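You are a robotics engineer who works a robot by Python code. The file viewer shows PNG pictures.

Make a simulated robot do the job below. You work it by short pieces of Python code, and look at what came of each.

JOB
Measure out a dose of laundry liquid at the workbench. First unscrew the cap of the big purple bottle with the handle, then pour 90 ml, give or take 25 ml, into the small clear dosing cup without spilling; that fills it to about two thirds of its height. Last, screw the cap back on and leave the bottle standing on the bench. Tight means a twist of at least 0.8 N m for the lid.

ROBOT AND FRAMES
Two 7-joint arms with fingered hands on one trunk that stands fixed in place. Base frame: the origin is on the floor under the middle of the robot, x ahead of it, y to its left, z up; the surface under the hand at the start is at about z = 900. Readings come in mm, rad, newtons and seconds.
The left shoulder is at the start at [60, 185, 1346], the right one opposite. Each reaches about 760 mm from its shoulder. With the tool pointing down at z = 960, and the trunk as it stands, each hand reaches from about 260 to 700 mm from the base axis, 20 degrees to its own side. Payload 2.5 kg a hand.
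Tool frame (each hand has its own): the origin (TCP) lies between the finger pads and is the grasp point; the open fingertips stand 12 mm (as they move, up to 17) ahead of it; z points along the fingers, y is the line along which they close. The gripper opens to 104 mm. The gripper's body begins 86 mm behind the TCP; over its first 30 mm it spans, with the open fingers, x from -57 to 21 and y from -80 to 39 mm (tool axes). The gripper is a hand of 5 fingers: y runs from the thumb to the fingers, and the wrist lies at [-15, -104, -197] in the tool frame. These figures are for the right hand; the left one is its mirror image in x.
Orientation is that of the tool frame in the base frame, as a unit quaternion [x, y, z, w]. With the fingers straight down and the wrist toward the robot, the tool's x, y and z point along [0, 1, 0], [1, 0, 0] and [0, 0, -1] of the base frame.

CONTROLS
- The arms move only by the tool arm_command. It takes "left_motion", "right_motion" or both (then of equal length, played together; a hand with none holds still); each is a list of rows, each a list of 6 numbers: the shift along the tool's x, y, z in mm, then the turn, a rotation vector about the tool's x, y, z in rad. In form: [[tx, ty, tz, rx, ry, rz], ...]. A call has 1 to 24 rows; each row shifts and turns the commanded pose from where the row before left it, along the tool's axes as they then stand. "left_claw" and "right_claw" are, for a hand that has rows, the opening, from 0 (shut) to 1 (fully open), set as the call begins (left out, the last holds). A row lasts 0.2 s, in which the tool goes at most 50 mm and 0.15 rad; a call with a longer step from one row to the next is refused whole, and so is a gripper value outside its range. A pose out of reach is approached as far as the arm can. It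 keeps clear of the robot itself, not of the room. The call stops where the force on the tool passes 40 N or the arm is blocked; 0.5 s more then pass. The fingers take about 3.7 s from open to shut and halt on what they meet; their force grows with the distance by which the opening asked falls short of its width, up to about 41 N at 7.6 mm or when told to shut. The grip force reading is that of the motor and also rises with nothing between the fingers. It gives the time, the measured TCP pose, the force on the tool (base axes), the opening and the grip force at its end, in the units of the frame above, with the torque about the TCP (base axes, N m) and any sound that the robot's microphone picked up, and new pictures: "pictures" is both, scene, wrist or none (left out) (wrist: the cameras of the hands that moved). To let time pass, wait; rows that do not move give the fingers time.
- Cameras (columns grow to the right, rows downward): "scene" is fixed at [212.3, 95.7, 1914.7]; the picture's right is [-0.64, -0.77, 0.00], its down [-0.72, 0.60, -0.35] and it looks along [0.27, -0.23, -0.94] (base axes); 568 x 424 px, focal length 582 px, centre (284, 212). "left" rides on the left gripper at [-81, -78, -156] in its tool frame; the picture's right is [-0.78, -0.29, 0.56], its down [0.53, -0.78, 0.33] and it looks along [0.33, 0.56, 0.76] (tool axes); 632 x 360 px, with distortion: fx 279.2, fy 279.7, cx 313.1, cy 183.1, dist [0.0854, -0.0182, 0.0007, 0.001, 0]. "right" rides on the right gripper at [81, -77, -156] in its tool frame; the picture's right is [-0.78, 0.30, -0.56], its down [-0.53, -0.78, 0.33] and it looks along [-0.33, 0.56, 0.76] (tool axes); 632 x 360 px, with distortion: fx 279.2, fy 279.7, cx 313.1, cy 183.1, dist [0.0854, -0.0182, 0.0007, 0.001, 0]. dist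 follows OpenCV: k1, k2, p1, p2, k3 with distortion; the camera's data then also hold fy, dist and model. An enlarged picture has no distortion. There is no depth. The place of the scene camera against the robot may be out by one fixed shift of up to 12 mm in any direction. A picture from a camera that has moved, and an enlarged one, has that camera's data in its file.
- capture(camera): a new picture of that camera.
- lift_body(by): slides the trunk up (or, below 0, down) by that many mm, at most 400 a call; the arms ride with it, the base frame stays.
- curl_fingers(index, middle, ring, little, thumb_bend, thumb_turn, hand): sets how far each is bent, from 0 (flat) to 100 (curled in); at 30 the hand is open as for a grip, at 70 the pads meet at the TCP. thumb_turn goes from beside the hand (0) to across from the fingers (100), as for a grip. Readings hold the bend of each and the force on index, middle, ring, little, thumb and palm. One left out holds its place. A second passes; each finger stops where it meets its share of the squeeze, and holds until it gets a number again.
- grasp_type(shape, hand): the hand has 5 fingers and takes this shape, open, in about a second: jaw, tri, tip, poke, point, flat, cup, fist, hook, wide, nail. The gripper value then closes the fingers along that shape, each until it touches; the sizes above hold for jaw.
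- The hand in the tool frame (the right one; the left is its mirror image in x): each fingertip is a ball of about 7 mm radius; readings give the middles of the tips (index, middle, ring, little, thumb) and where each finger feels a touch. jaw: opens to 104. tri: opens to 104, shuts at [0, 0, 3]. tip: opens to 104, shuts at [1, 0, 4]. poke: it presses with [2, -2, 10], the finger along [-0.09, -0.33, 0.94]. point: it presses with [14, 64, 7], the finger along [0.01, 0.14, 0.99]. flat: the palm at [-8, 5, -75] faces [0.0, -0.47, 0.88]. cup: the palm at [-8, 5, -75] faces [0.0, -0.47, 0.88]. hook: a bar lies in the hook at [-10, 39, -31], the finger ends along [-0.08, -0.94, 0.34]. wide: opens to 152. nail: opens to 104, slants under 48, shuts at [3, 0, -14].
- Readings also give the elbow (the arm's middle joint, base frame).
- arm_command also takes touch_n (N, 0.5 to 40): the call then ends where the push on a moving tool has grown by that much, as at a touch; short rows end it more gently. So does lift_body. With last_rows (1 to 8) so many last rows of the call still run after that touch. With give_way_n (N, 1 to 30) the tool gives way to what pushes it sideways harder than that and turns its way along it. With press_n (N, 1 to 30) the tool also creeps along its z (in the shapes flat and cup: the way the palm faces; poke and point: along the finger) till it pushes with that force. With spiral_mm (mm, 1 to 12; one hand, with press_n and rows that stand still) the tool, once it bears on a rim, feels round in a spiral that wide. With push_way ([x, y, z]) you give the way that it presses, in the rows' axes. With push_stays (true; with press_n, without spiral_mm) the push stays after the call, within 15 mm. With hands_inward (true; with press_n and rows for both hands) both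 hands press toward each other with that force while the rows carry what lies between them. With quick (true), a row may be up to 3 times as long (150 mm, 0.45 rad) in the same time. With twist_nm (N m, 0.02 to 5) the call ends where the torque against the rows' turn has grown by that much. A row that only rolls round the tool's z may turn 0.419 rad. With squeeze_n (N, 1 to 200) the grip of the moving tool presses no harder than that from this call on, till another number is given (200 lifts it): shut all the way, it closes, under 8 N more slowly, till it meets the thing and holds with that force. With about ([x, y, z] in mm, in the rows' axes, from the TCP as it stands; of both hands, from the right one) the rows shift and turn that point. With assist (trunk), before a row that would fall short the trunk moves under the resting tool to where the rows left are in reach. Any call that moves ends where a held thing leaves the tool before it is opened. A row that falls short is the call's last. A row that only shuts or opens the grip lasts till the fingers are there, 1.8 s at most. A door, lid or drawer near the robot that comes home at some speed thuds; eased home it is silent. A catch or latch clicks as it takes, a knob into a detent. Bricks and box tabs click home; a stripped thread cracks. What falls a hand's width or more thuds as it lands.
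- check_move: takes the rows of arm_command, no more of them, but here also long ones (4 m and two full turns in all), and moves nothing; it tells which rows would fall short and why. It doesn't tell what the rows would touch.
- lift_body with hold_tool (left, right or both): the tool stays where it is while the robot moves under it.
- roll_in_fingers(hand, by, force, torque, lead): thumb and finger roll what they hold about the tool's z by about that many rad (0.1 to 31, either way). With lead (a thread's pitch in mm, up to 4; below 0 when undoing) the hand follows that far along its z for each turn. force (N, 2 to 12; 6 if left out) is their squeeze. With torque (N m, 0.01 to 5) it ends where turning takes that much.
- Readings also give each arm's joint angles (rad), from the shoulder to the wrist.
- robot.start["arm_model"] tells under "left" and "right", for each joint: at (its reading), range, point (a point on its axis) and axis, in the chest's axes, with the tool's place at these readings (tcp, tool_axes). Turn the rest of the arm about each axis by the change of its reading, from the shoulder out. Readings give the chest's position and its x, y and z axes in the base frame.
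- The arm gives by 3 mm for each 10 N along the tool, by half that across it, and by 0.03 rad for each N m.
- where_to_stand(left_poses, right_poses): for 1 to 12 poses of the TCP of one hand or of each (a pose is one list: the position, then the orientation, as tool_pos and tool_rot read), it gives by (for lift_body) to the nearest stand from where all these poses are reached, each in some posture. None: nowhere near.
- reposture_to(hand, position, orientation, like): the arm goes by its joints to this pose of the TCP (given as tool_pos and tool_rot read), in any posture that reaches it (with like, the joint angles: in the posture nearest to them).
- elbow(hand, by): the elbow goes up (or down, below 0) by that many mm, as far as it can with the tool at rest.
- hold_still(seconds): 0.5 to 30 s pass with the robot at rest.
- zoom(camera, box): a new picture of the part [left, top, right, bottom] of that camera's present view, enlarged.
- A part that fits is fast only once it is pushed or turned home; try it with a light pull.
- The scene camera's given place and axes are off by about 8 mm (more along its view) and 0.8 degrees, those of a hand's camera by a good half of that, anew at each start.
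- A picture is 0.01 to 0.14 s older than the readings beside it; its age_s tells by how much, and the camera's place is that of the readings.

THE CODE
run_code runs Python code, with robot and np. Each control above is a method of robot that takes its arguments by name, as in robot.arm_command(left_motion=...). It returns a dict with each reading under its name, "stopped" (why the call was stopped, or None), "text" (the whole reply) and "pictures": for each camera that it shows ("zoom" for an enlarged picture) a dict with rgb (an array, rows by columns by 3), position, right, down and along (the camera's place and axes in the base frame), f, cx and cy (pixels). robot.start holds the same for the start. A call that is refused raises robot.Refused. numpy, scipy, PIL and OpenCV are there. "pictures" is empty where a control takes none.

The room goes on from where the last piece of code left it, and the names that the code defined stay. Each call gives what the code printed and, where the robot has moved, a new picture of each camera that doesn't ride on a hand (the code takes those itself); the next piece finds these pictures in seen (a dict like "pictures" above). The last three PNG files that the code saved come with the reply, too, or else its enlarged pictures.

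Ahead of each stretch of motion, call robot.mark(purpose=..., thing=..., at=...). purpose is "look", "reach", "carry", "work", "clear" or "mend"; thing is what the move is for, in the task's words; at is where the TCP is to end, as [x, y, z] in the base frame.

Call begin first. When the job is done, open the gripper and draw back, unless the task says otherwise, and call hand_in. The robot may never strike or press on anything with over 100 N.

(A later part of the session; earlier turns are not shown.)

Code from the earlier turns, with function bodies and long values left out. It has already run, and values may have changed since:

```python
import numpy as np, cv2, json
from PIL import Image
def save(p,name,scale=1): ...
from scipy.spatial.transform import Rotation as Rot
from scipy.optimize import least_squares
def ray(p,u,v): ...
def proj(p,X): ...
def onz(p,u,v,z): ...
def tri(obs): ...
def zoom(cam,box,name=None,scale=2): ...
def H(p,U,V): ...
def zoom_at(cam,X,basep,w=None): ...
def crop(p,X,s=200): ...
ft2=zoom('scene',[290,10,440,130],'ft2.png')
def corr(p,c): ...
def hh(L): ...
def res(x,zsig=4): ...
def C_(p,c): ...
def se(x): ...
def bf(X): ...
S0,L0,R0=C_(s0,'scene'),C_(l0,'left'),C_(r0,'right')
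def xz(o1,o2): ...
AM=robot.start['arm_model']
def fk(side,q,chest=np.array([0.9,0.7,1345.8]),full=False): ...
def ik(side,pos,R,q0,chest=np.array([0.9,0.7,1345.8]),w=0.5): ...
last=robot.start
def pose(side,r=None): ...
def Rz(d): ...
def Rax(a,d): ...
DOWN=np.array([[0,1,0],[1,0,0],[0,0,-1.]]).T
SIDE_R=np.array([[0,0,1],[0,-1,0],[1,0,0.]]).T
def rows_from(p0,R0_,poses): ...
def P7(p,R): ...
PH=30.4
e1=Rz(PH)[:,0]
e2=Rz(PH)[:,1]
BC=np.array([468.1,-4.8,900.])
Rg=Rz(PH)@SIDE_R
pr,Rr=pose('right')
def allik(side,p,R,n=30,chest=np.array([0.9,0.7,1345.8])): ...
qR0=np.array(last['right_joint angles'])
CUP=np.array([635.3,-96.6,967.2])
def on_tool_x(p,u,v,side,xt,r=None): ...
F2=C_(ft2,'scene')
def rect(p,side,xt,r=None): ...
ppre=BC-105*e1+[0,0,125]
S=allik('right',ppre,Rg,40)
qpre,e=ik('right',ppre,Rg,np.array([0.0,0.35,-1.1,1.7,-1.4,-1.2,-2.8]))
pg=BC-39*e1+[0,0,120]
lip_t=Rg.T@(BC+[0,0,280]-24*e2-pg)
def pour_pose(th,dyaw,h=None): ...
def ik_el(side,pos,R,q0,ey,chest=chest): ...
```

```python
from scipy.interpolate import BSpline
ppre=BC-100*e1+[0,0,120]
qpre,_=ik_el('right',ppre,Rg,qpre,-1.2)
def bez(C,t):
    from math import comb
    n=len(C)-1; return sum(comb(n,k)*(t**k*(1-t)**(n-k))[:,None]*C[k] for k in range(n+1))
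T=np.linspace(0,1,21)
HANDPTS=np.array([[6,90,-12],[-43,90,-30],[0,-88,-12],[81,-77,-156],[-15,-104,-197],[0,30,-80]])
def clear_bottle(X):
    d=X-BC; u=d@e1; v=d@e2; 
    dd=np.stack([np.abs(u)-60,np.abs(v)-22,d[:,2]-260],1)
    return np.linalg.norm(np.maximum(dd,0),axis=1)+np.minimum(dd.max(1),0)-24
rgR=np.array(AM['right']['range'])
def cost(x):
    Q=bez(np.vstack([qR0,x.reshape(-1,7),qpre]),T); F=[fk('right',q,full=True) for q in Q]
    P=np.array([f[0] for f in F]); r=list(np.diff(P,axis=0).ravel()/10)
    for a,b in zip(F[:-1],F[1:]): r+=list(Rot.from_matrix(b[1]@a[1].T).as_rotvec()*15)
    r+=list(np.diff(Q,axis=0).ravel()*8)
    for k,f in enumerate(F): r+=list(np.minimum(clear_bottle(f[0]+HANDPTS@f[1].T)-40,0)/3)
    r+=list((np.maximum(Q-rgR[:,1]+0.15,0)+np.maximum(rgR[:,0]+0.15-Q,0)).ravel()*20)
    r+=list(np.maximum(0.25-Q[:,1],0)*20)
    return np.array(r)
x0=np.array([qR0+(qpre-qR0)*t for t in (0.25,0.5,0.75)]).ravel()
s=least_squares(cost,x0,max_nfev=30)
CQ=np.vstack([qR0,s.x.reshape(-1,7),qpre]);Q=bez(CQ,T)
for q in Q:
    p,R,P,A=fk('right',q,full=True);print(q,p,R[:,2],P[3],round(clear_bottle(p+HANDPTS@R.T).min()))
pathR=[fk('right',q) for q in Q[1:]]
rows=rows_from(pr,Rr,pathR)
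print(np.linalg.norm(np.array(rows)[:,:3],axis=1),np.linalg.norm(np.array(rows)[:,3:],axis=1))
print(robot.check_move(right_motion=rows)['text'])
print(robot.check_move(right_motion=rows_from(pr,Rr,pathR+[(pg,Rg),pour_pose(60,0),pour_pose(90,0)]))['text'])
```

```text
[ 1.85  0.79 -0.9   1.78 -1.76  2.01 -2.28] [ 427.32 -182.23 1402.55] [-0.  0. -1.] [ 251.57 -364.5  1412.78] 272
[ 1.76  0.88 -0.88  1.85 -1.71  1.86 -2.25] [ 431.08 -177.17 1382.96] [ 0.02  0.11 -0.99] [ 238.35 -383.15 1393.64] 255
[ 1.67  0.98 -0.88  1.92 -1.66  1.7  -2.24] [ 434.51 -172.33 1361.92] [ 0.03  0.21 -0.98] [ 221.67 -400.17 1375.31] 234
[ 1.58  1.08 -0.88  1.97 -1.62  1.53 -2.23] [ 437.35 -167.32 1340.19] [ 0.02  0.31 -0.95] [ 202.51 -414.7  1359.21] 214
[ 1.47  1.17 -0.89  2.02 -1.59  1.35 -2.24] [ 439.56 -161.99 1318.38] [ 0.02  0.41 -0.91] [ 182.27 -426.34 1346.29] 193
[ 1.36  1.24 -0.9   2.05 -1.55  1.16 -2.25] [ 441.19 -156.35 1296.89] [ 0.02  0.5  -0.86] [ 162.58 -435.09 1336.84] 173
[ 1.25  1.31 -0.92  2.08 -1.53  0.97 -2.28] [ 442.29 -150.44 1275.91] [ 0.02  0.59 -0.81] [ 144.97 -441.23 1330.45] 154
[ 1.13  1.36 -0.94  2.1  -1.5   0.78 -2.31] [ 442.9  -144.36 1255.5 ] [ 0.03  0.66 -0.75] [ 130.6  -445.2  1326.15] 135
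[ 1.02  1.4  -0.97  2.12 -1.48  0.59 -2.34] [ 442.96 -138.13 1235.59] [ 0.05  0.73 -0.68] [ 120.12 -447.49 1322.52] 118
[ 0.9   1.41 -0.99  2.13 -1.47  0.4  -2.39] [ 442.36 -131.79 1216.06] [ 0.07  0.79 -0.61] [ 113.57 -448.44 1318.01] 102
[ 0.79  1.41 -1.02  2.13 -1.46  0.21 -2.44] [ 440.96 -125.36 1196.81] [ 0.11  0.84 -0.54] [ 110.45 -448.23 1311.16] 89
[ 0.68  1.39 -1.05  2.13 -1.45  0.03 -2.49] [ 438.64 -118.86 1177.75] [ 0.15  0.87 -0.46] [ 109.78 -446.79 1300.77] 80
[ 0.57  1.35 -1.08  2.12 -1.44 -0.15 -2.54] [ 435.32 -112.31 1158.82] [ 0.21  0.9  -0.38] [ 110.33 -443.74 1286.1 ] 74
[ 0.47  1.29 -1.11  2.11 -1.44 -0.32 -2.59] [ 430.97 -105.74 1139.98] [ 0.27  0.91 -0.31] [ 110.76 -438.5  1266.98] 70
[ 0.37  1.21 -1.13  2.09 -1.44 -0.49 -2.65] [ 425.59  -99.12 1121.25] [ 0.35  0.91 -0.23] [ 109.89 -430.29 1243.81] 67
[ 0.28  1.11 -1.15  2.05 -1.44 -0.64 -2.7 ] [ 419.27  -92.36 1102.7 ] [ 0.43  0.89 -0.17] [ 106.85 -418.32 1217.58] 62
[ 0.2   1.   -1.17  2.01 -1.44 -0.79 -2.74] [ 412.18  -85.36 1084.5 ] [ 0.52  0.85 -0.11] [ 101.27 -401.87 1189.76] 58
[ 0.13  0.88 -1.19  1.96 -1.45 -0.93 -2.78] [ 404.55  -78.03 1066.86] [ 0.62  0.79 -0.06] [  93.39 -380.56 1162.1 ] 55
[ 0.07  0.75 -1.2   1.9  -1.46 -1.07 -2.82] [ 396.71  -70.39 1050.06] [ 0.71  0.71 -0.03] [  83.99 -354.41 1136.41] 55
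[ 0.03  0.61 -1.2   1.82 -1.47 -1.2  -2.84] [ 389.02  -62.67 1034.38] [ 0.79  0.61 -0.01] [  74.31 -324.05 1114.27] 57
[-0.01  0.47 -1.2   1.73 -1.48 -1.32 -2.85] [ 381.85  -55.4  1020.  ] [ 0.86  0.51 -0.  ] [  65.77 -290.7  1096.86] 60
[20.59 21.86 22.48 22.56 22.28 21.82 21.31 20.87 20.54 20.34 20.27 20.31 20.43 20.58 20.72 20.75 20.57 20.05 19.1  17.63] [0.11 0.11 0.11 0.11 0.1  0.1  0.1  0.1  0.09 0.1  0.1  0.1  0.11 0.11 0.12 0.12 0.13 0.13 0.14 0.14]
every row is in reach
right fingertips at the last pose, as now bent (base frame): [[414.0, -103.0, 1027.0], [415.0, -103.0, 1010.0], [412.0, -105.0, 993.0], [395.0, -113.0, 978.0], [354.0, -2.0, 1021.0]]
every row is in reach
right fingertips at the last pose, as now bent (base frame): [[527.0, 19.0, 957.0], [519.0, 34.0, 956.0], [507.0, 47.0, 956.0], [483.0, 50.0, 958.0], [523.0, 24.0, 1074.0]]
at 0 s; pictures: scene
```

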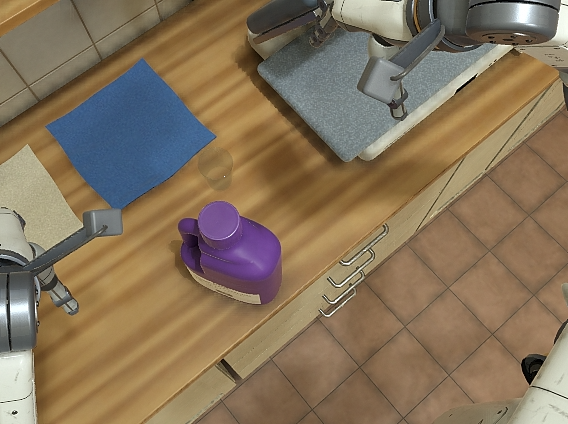

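```python
CMD={'left':pose('left'),'right':pose('right')}
LOG=[]
def show(r,sides=('left','right')):
    print('t',r['clock'],'stopped:',r['stopped'],{k:v for k,v in r.items() if not k.startswith(('left_','right_','chest','trunk')) and k not in('text','pictures','clock','stopped')})
    for s_ in sides:
        print(' ',s_,{k[len(s_)+1:]:v for k,v in r.items() if k.startswith(s_+'_')})
def cmd(L=None,R=None,**kw):
    global last
    a={}
    if L: a['left_motion']=rows_from(*CMD['left'],L)
    if R: a['right_motion']=rows_from(*CMD['right'],R)
    r=robot.arm_command(**a,**kw); last=r; LOG.append(r)
    if L: CMD['left']=L[-1] if not r['stopped'] else pose('left')
    if R: CMD['right']=R[-1] if not r['stopped'] else pose('right')
    return r
def interp(a,b,n=None,ease=True,mm=30,rad=0.11):
    d=b[0]-a[0]; w=Rot.from_matrix(a[1].T@b[1]).as_rotvec()
    if n is None: n=max(1,int(np.ceil(max(np.linalg.norm(d)/mm,np.linalg.norm(w)/rad))))
    t=np.arange(1,n+1)/n
    if ease and n>3: t=0.5*t+0.5*(3*t**2-2*t**3)
    return [(a[0]+d*k,a[1]@Rot.from_rotvec(w*k).as_matrix()) for k in t]
pg=BC-39*e1+[0,0,130]
path=[(p+np.array([0,0,10*(i+1)/20]),R) for i,(p,R) in enumerate(pathR)]
path[-1]=(path[-1][0]+[3,2,4],path[-1][1])
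path+=[(BC-85*e1+[0,0,130],Rg),(BC-68*e1+[0,0,130],Rg)]
print(robot.check_move(right_motion=rows_from(*CMD['right'],path))['text'])
robot.mark(purpose='reach',thing='big purple bottle',at=[float(v) for v in pg])
last=robot.grasp_type(shape='wide',hand='right')
r=cmd(R=path,pictures='wrist');show(r,['right']);print(r['chest position'],CMD['right'][0])
save(r['pictures']['right'],'r1.png',2)
a=zoom('scene',[170,170,400,340],'a.png')
```

```text
every row is in reach
right fingertips at the last pose, as now bent (base frame): [[441.0, -87.0, 1037.0], [443.0, -87.0, 1020.0], [439.0, -89.0, 1003.0], [422.0, -97.0, 988.0], [381.0, 14.0, 1031.0]]
t 6.4 stopped: None {"right joints allow a turn about the tool's z of": [6.283, -0.698]}
  right {'tool_pos': [409.6, -38.2, 1030.4], 'tool_rot': [0.682, 0.184, 0.684, -0.184], 'force': [0.1, -0.2, -0.1], 'moment': [0.02, -0.02, -0.02], 'finger_gap': 151.6, 'grasp_force': 0.0, 'shape': 'wide', 'bend': [14.0, 16.0, 13.0, 0.0, 0.0, 100.0], 'finger forces': [0.0, 0.0, 0.0, 0.0, 0.0, 0.0], 'fingertips': [[5.6, 81.7, -14.1], [-10.8, 82.1, -13.0], [-28.8, 84.1, -17.8], [-46.0, 78.1, -38.4], [-0.5, -82.9, -14.6]], 'joint angles': [0.419, 0.461, -1.637, 1.702, -1.148, -1.613, -2.815], 'elbow': [159.0, -290.8, 1115.8]}
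[1.0, 0.9, 1345.6] [ 409.45  -39.21 1030.  ]
at 6 s; pictures: scene, r1.png, a.png
```

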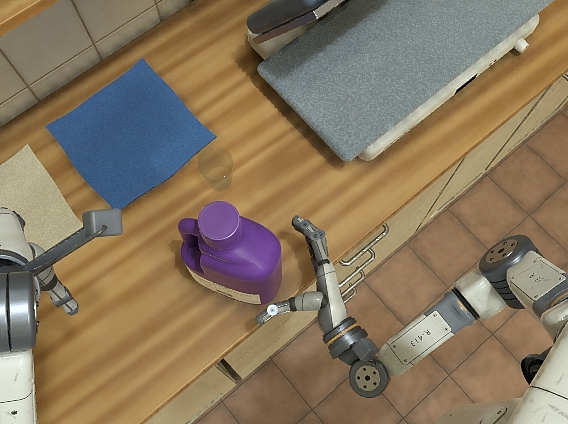

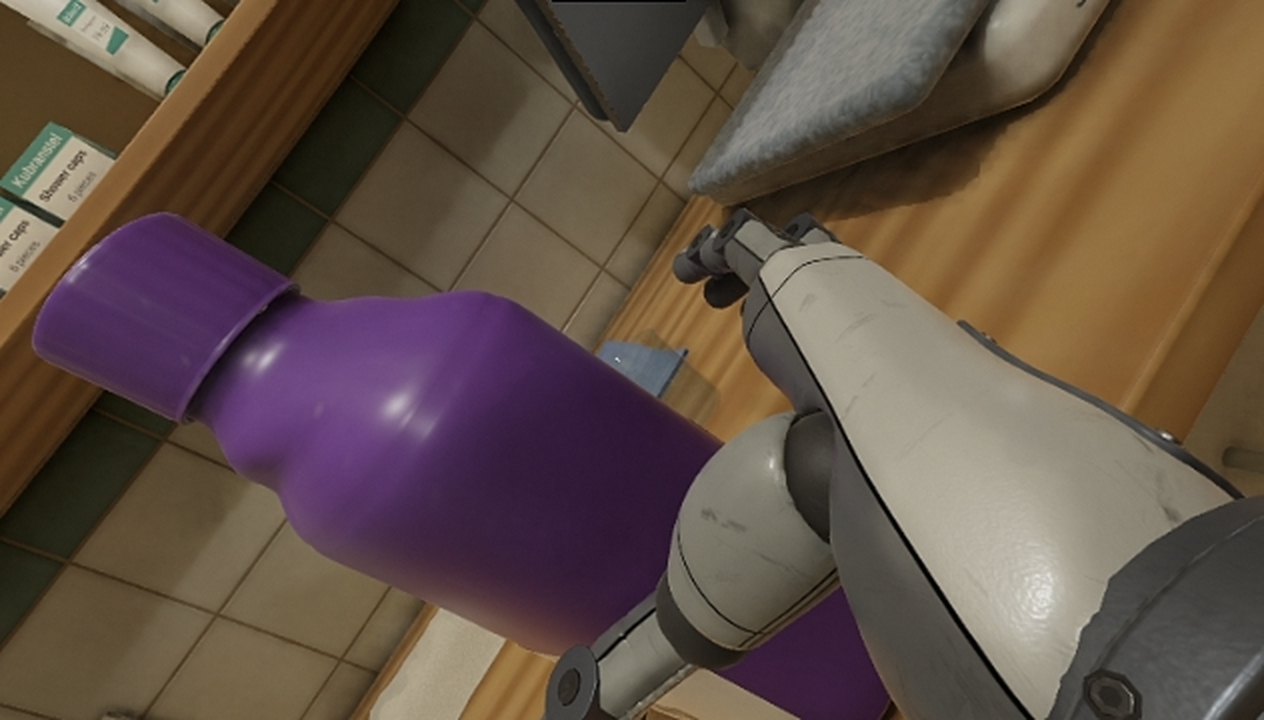

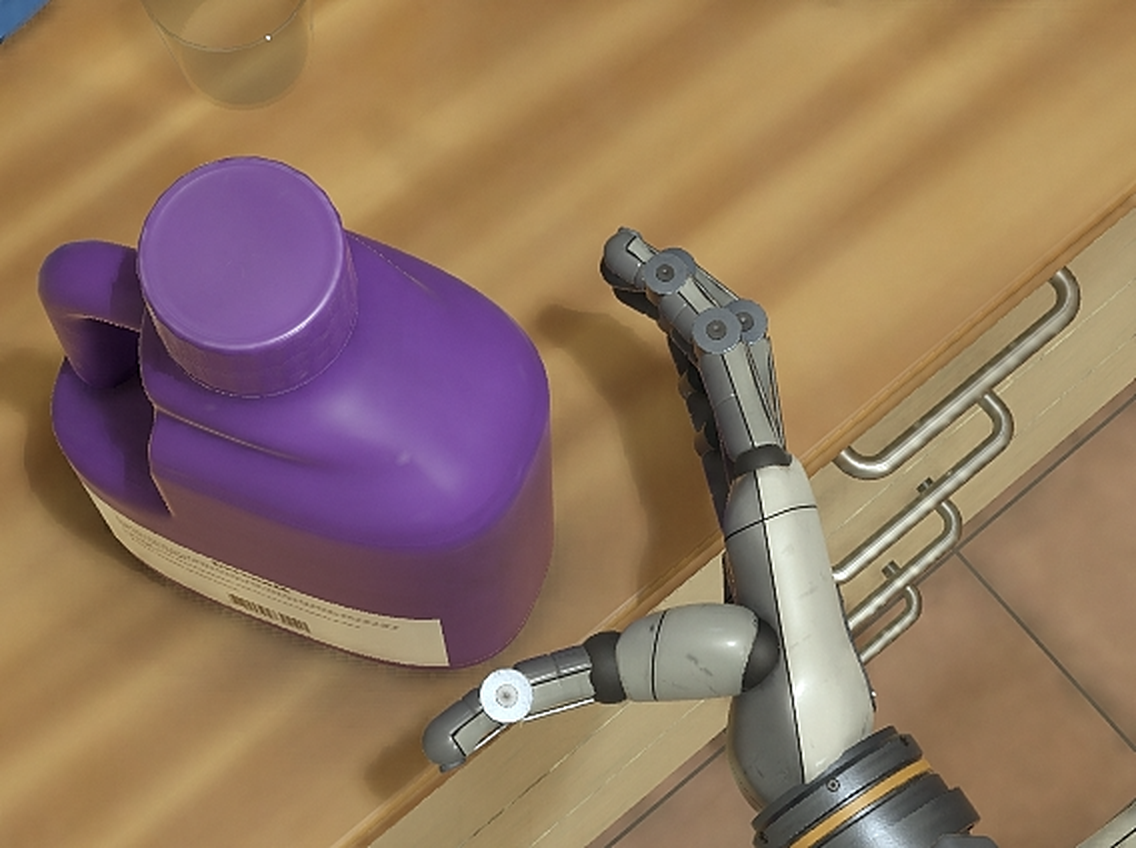

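```python
A1=C_(a,'scene'); r1=r; R1=C_(r['pictures']['right'],'right')
def circle(c,R,n=60,Rm=np.eye(3)):
    t=np.linspace(0,2*np.pi,n); return np.array(c)+np.stack([R*np.cos(t),R*np.sin(t),0*t],1)@Rm.T
def sect(z,a_=84,b_=46,n=2.9):
    t=np.linspace(0,2*np.pi,120)
    return np.stack([a_*np.sign(np.cos(t))*np.abs(np.cos(t))**(2/n),b_*np.sign(np.sin(t))*np.abs(np.sin(t))**(2/n),z+0*t],1)
def overlay(p,curves,name=None,scale=2,col=(0,255,0)):
    im=cv2.resize(p['rgb'],None,fx=scale,fy=scale,interpolation=cv2.INTER_CUBIC)
    for c in curves:
        for u,v in proj(p,c): 
            if abs(u)<1e4 and abs(v)<1e4: cv2.circle(im,(int(u*scale),int(v*scale)),1,col,-1)
    if name: Image.fromarray(im).save(name)
    return im
zc=zoom('right',[0,90,300,290]); ZC=C_(zc,'right')
overlay(ZC,[circle([468.3,-4.5,1183.5],28.2),circle([468.3,-4.5,1145],29.2),BC+sect(190)@Rz(PH).T,BC+sect(130)@Rz(PH).T],'o1.png')
def rect(p,side,xt,offs,r=None):
    P,R=pose(side,r); ys,zs_=np.meshgrid(np.arange(-110,110,0.25),np.arange(-130,50,0.25))
    X=P+np.stack([np.full(ys.size,xt),ys.ravel(),zs_.ravel()],1)@R.T
    uv=proj(p,X).reshape(*ys.shape,2).astype(np.float32)-0.5
    im=cv2.remap(p['rgb'],uv[...,0],uv[...,1],cv2.INTER_LINEAR)
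    for k in range(40,880,80): cv2.line(im,(k,0),(k,720),(255,255,0),1); cv2.line(im,(0,k),(880,k),(255,255,0),1)
    s=sect(0)
    for o in offs: cv2.polylines(im,[np.stack([(s[:,1]+110)/0.25,(s[:,0]+o+130)/0.25],1).astype(np.int32)],True,(0,255,255),1)
    return im
Image.fromarray(rect(A1,'right',0,[68,39,25])).save('o2.png')
```

```text
at 6 s; pictures: o1.png, o2.png
```

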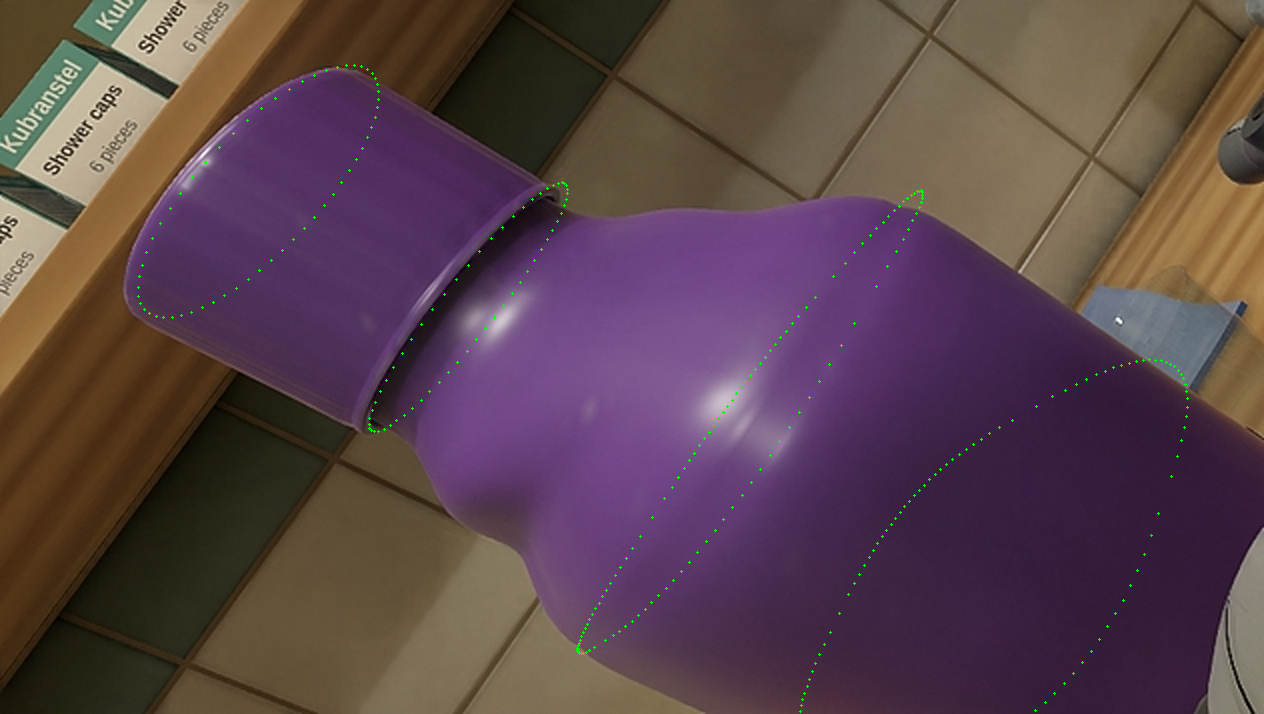

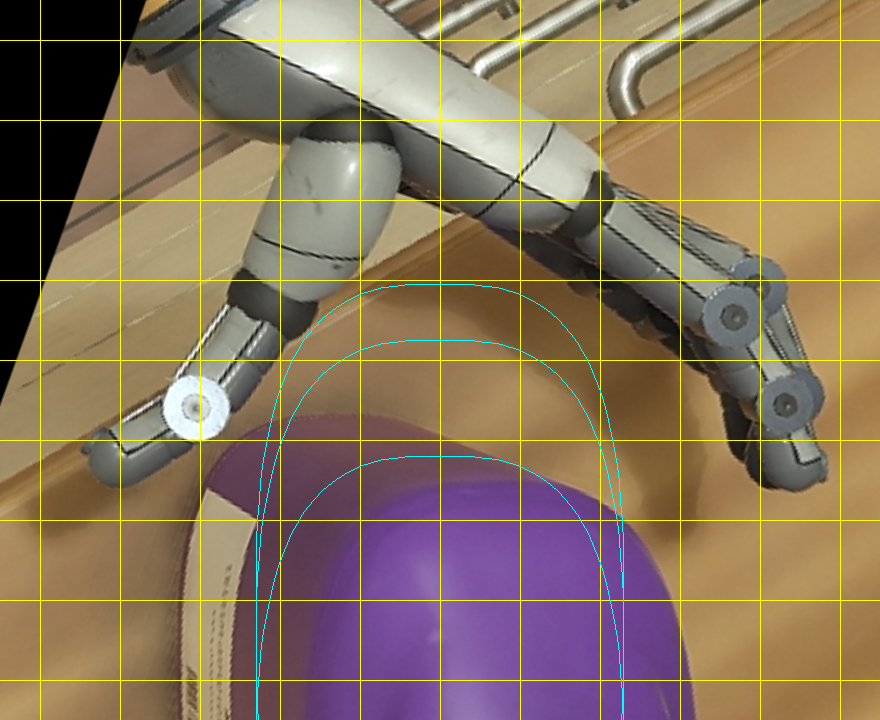

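```python
Rg=Rz(PH-7)@SIDE_R
r=cmd(R=interp(CMD['right'],(BC-44*e1+[0,0,130],Rg),n=5),right_claw=0.72);show(r,['right'])
a=zoom('scene',[190,190,370,330]);A1=C_(a,'scene')
def rect(p,side,xt,offs,r=None):
    P,R=pose(side,r); ys,zs_=np.meshgrid(np.arange(-110,110,0.25),np.arange(-130,50,0.25))
    X=P+np.stack([np.full(ys.size,xt),ys.ravel(),zs_.ravel()],1)@R.T
    uv=proj(p,X).reshape(*ys.shape,2).astype(np.float32)-0.5
    im=cv2.remap(p['rgb'],uv[...,0],uv[...,1],cv2.INTER_LINEAR)
    for k in range(40,880,80): cv2.line(im,(k,0),(k,720),(255,255,0),1); cv2.line(im,(0,k),(880,k),(255,255,0),1)
    for o in offs:
        s=(BC+sect(130)@Rz(PH).T-o*e1-P)@R
        cv2.polylines(im,[np.stack([(s[:,1]+110)/0.25,(s[:,2]+130)/0.25],1).astype(np.int32)],True,(0,255,255),1)
    return im
Image.fromarray(rect(A1,'right',0,[0,8])).save('o2.png')
```

```text
t 7.6 stopped: None {"right joints allow a turn about the tool's z of": [6.283, -0.524]}
  right {'tool_pos': [431.1, -27.2, 1029.7], 'tool_rot': [0.691, 0.143, 0.694, -0.143], 'force': [0.1, 0.8, 0.1], 'moment': [-0.02, 0.02, 0.02], 'finger_gap': 113.6, 'grasp_force': 0.1, 'shape': 'wide', 'bend': [32.0, 29.0, 28.0, 28.0, 38.0, 98.0], 'finger forces': [0.0, 0.0, 0.0, 0.1, 0.1, 0.0], 'fingertips': [[5.0, 58.5, 1.3], [-10.9, 59.5, 3.2], [-28.5, 62.1, -0.6], [-43.2, 60.4, -21.7], [-0.5, -59.4, 0.1]], 'joint angles': [0.419, 0.318, -1.569, 1.574, -1.107, -1.67, -2.854], 'elbow': [166.4, -251.4, 1104.7]}
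at 8 s; pictures: scene, o2.png
```

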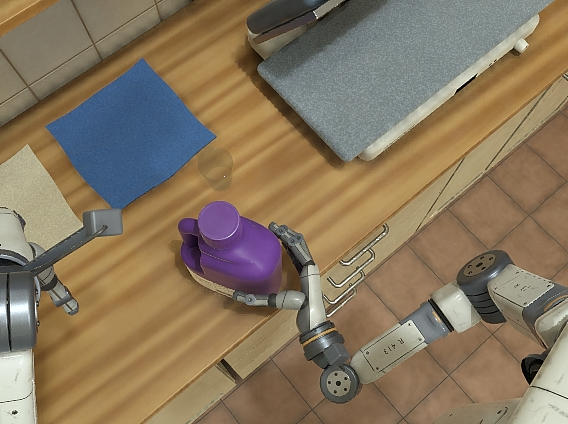

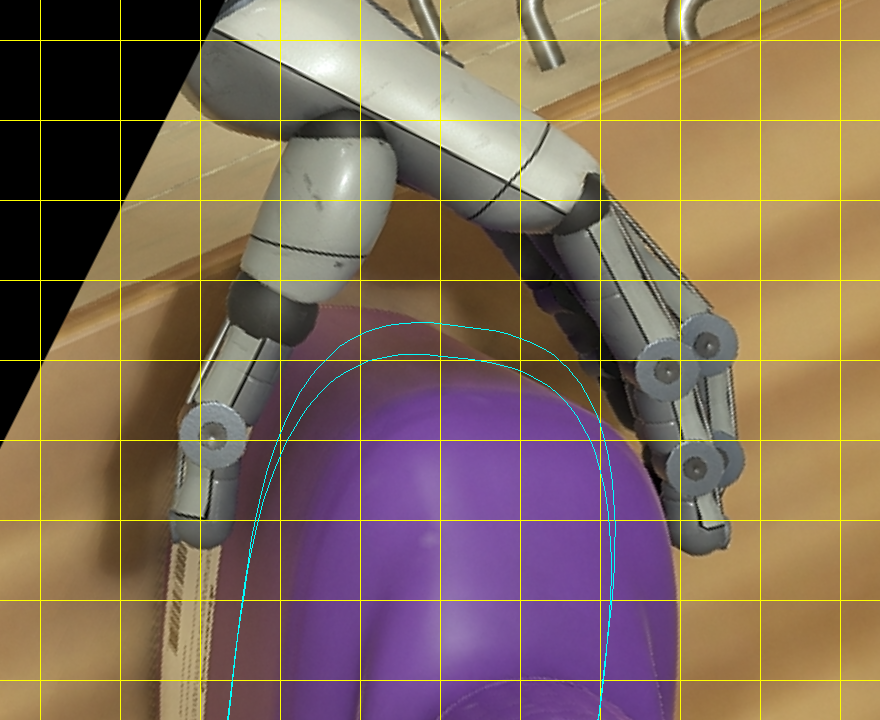

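```python
pg=BC-27*e1+1.5*e2+[0,0,130]
robot.mark(purpose='reach',thing='big purple bottle',at=[float(v) for v in pg])
r=cmd(R=interp(CMD['right'],(pg,Rg),n=3),touch_n=2.0);show(r,['right'])
if not r['stopped']:
    r=cmd(R=[CMD['right']],right_claw=0.0);show(r,['right'])
a=zoom('scene',[165,190,305,310]);A1=C_(a,'scene')
overlay(A1,[circle([468.3,-4.5,1183.5],28.2),circle([468.3,-4.5,1145],29.2)],'o1.png')
a=zoom('scene',[190,190,370,330]);A1=C_(a,'scene')
Image.fromarray(rect(A1,'right',0,[0])).save('o2.png')
```

```text
t 8.8 stopped: None {"right joints allow a turn about the tool's z of": [6.283, -0.698]}
  right {'tool_pos': [443.2, -16.1, 1029.8], 'tool_rot': [0.691, 0.143, 0.693, -0.144], 'force': [-0.9, -0.1, 0.3], 'moment': [-0.05, 0.01, 0.01], 'finger_gap': 111.2, 'grasp_force': 0.0, 'shape': 'wide', 'bend': [29.0, 29.0, 28.0, 28.0, 38.0, 97.0], 'finger forces': [0.0, 0.1, 0.0, 0.0, 0.0, 0.0], 'fingertips': [[5.7, 61.5, 0.6], [-11.2, 60.6, 2.3], [-28.5, 62.1, -0.6], [-43.2, 60.4, -21.7], [-0.1, -62.7, -0.3]], 'joint angles': [0.442, 0.271, -1.552, 1.513, -1.086, -1.642, -2.852], 'elbow': [172.5, -237.4, 1103.6]}
t 10.7 stopped: None {"right joints allow a turn about the tool's z of": [6.283, -0.698]}
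  right {'tool_pos': [443.4, -16.4, 1031.1], 'tool_rot': [0.691, 0.145, 0.693, -0.141], 'force': [-2.6, -0.8, -0.4], 'mean force': [-0.65, -1.14, -0.06], 'moment': [-0.17, -0.07, -0.04], 'finger_gap': 88.6, 'grasp_force': 41.1, 'shape': 'wide', 'bend': [37.0, 39.0, 39.0, 33.0, 35.0, 98.0], 'finger forces': [25.6, 15.1, 3.7, 5.5, 48.1, 0.0], 'fingertips': [[6.2, 49.1, 5.2], [-10.8, 48.2, 4.0], [-27.7, 47.6, 1.1], [-43.6, 53.5, -17.0], [1.0, -49.8, 4.0]], 'touch': [[7.9, 43.0, -17.9], [-11.6, 44.4, 3.8], [-27.9, 43.0, 1.3], [-44.3, 37.0, -36.4], [-0.6, -46.0, 3.8]], 'joint angles': [0.44, 0.272, -1.553, 1.513, -1.089, -1.646, -2.855], 'elbow': [170.7, -235.4, 1104.6]}
at 11 s; pictures: scene, o1.png, o2.png
```

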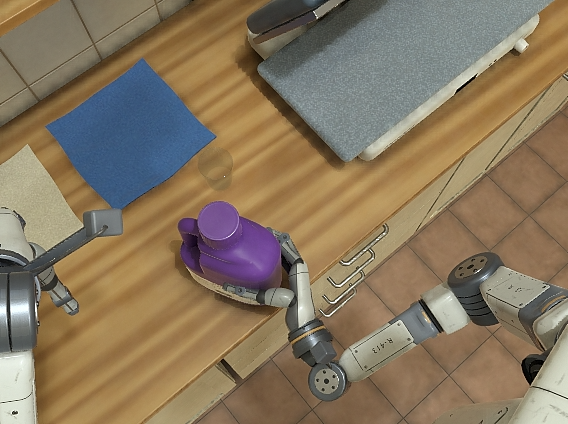

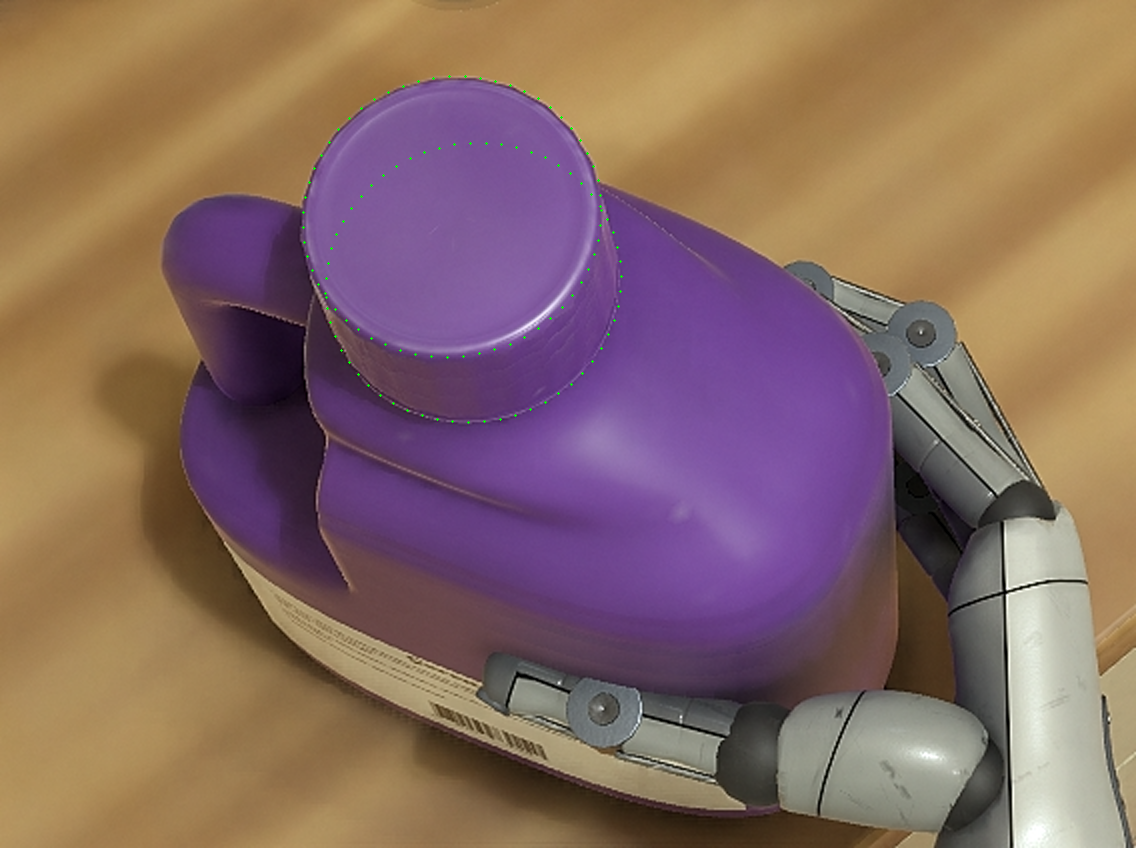

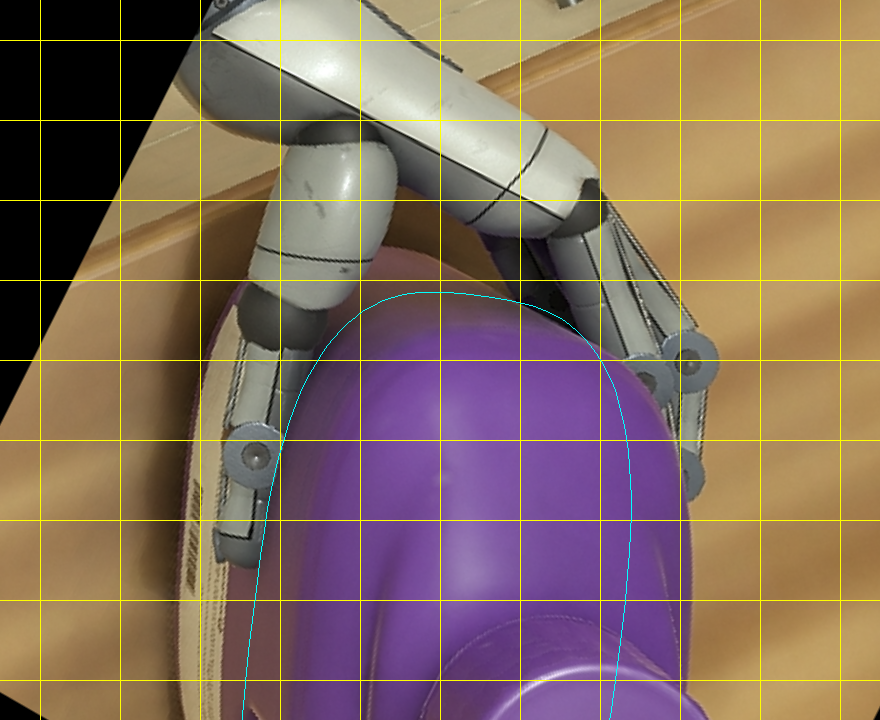

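```python
CAP=np.array([468.3,-3.8,1168.])
def lpath(y0):
    p0,R0_=CMD['left']; n=20; out=[]
    C=np.array([p0,p0+[-15,-90,0],CAP+[0,10,110],CAP+[0,0,40]])
    t=np.arange(1,n+1)/n; t=0.6*t+0.4*(3*t**2-2*t**3)
    for p,k in zip(bez(C,t),t): out.append((p,Rz(y0*k)@DOWN))
    return out
for y0 in (-120,-130,-140,-150):
    for y1 in (60,75,90,100):
        pl=lpath(y0)+[(CAP,Rz(y0)@DOWN),(CAP,Rz((y0+y1)/2)@DOWN),(CAP,Rz(y1)@DOWN)]
        print(y0,y1,robot.check_move(left_motion=rows_from(*CMD['left'],pl))['text'].split('\n')[0])
```

```text
-120 60 every row is in reach
-120 75 every row is in reach
-120 90 every row is in reach
-120 100 every row is in reach
-130 60 every row is in reach
-130 75 every row is in reach
-130 90 every row is in reach
-130 100 every row is in reach
-140 60 every row is in reach
-140 75 every row is in reach
-140 90 every row is in reach
-140 100 every row is in reach
-150 60 every row is in reach
-150 75 every row is in reach
-150 90 every row is in reach
-150 100 every row is in reach
at 11 s; pictures: scene
```

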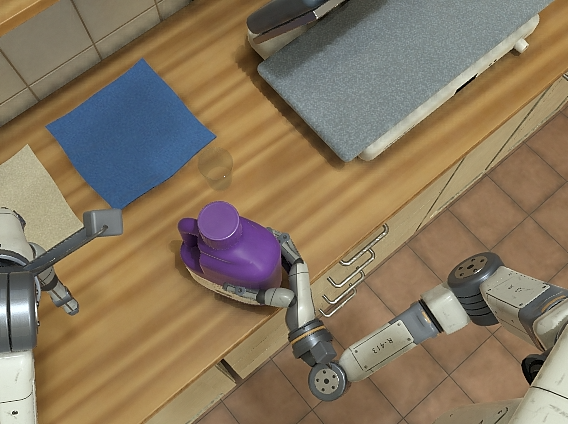

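```python
robot.mark(purpose='reach',thing='cap of the bottle',at=[float(v) for v in CAP])
last=robot.grasp_type(shape='tri',hand='left')
r=cmd(L=lpath(-135),left_claw=0.8,pictures='wrist');show(r);print(r['chest position'])
L1=C_(r['pictures']['left'],'left');r2=r
zl2=zoom('left',[200,120,520,360]);ZL2=C_(zl2,'left')
overlay(ZL2,[circle([468.3,-4.2,1183.5],28.2),circle([468.3,-4.2,1146],29.2)],'o1.png');save(L1,'l1.png',2)
```

```text
t 16.1 stopped: None {"left joints allow a turn about the tool's z of": [0.175, -4.189]}
  left {'tool_pos': [468.2, -3.8, 1206.9], 'tool_rot': [0.924, -0.383, -0.001, -0.001], 'force': [0.6, 1.2, -0.1], 'moment': [0.02, 0.01, -0.01], 'finger_gap': 84.8, 'grasp_force': 0.1, 'shape': 'tri', 'bend': [38.0, 38.0, 95.0, 96.0, 37.0, 98.0], 'finger forces': [0.0, 0.1, 0.0, 0.0, 0.0, 0.1], 'fingertips': [[-9.1, 48.8, 4.1], [9.3, 48.7, 4.2], [25.3, -6.7, -54.7], [35.6, -8.7, -61.9], [-0.1, -50.5, 2.5]], 'joint angles': [1.543, 0.063, -1.134, 0.698, 1.88, -1.894, -1.576], 'elbow': [329.5, 185.3, 1347.7]}
  right {'tool_pos': [444.4, -15.4, 1031.4], 'tool_rot': [0.691, 0.141, 0.694, -0.145], 'force': [-0.4, 0.0, 0.3], 'moment': [0.07, 0.01, -0.07], 'finger_gap': 88.6, 'grasp_force': 40.9, 'shape': 'wide', 'bend': [37.0, 40.0, 40.0, 35.0, 35.0, 98.0], 'finger forces': [28.0, 14.3, 3.5, 6.0, 48.0, 0.0], 'fingertips': [[6.2, 49.1, 5.2], [-11.3, 46.2, 3.7], [-27.0, 46.8, 0.4], [-43.1, 53.3, -16.8], [0.1, -51.8, 3.1]], 'touch': [[7.9, 40.9, -20.4], [-11.6, 41.3, 3.4], [-26.6, 41.6, 1.3], [-45.1, 36.9, -36.6], [-1.0, -47.2, 3.2]], 'joint angles': [0.44, 0.271, -1.55, 1.513, -1.086, -1.642, -2.848], 'elbow': [170.7, -235.4, 1104.6]}
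[0.8, 0.6, 1346.0]
at 16 s; pictures: scene, o1.png, l1.png
```

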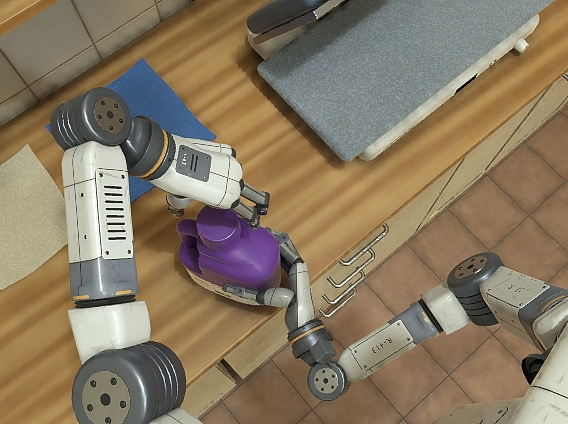

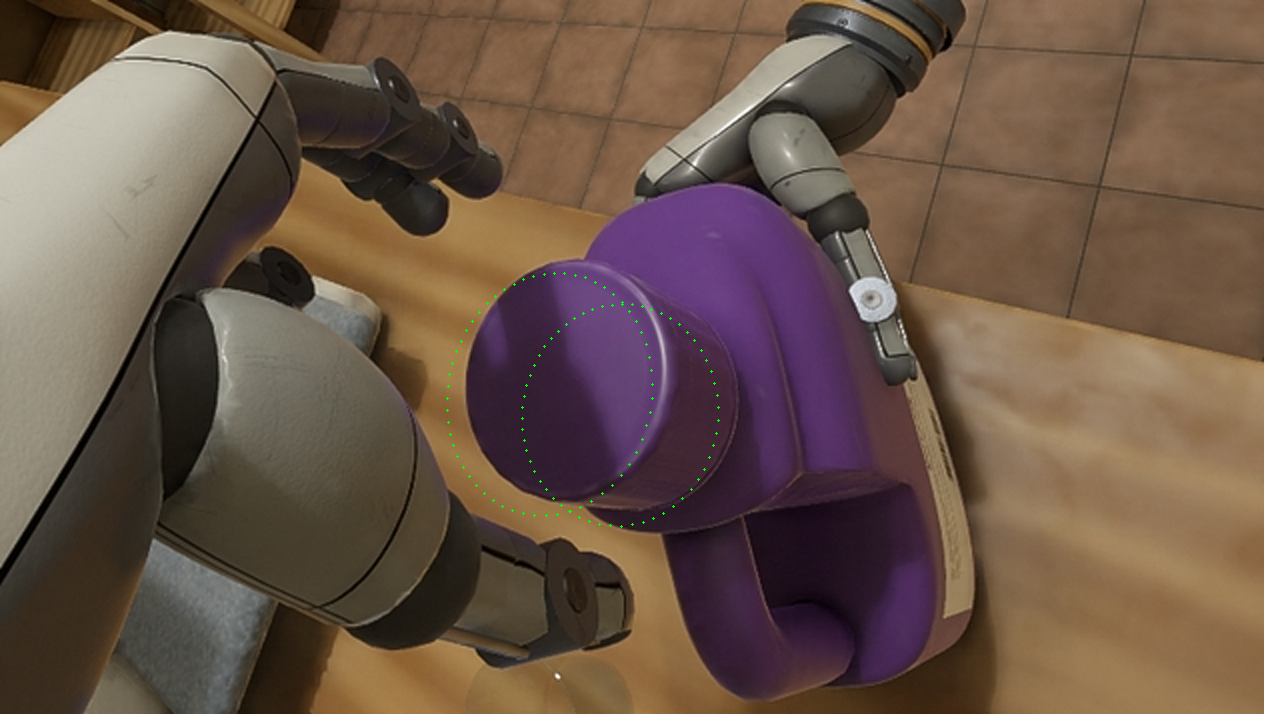

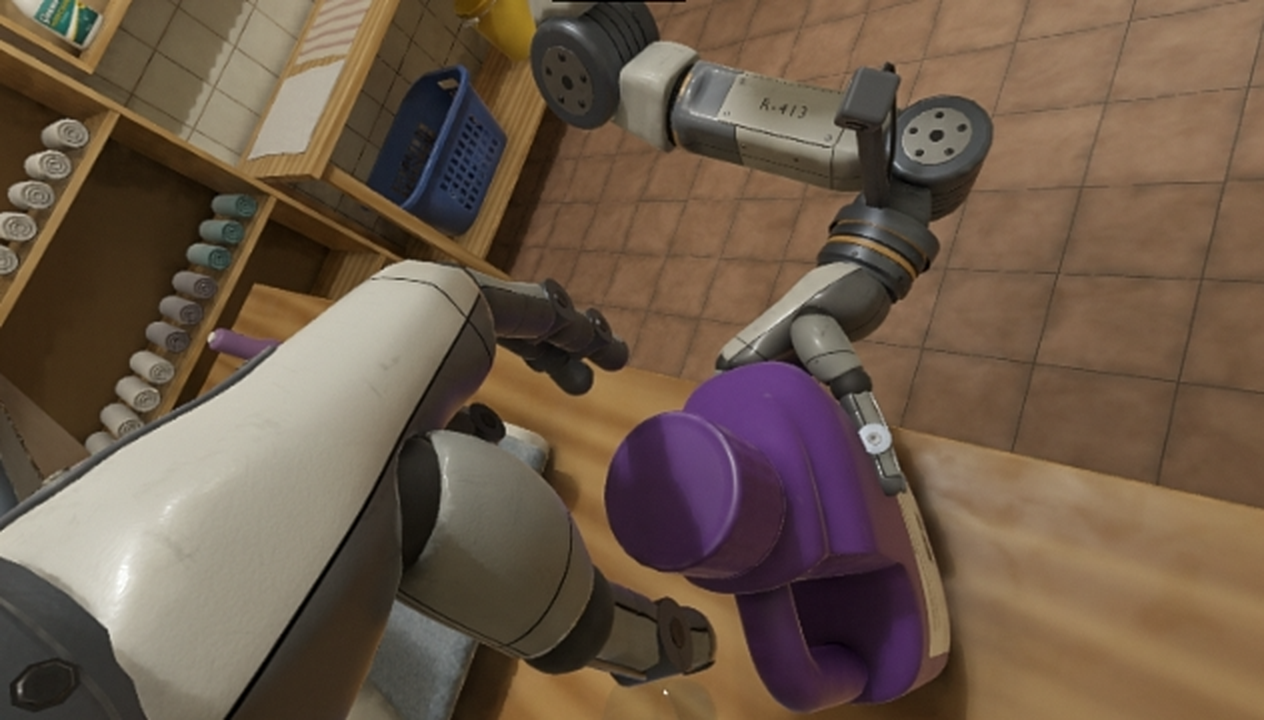

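```python
zs3=zoom('scene',[165,190,305,310]);zc3=zoom('right',[0,90,300,290]);r3=last
cv_=[circle([468.3,-4.5,1183.5],28.2),circle([468.3,-4.5,1145],29.2)]
overlay(C_(zs3,'scene'),cv_,'o1.png');overlay(C_(zc3,'right'),cv_,'o2.png')
zl3=zoom('left',[280,190,460,310]);overlay(C_(zl3,'left'),cv_,'o3.png');
```

```text
at 16 s; pictures: o1.png, o2.png, o3.png
```

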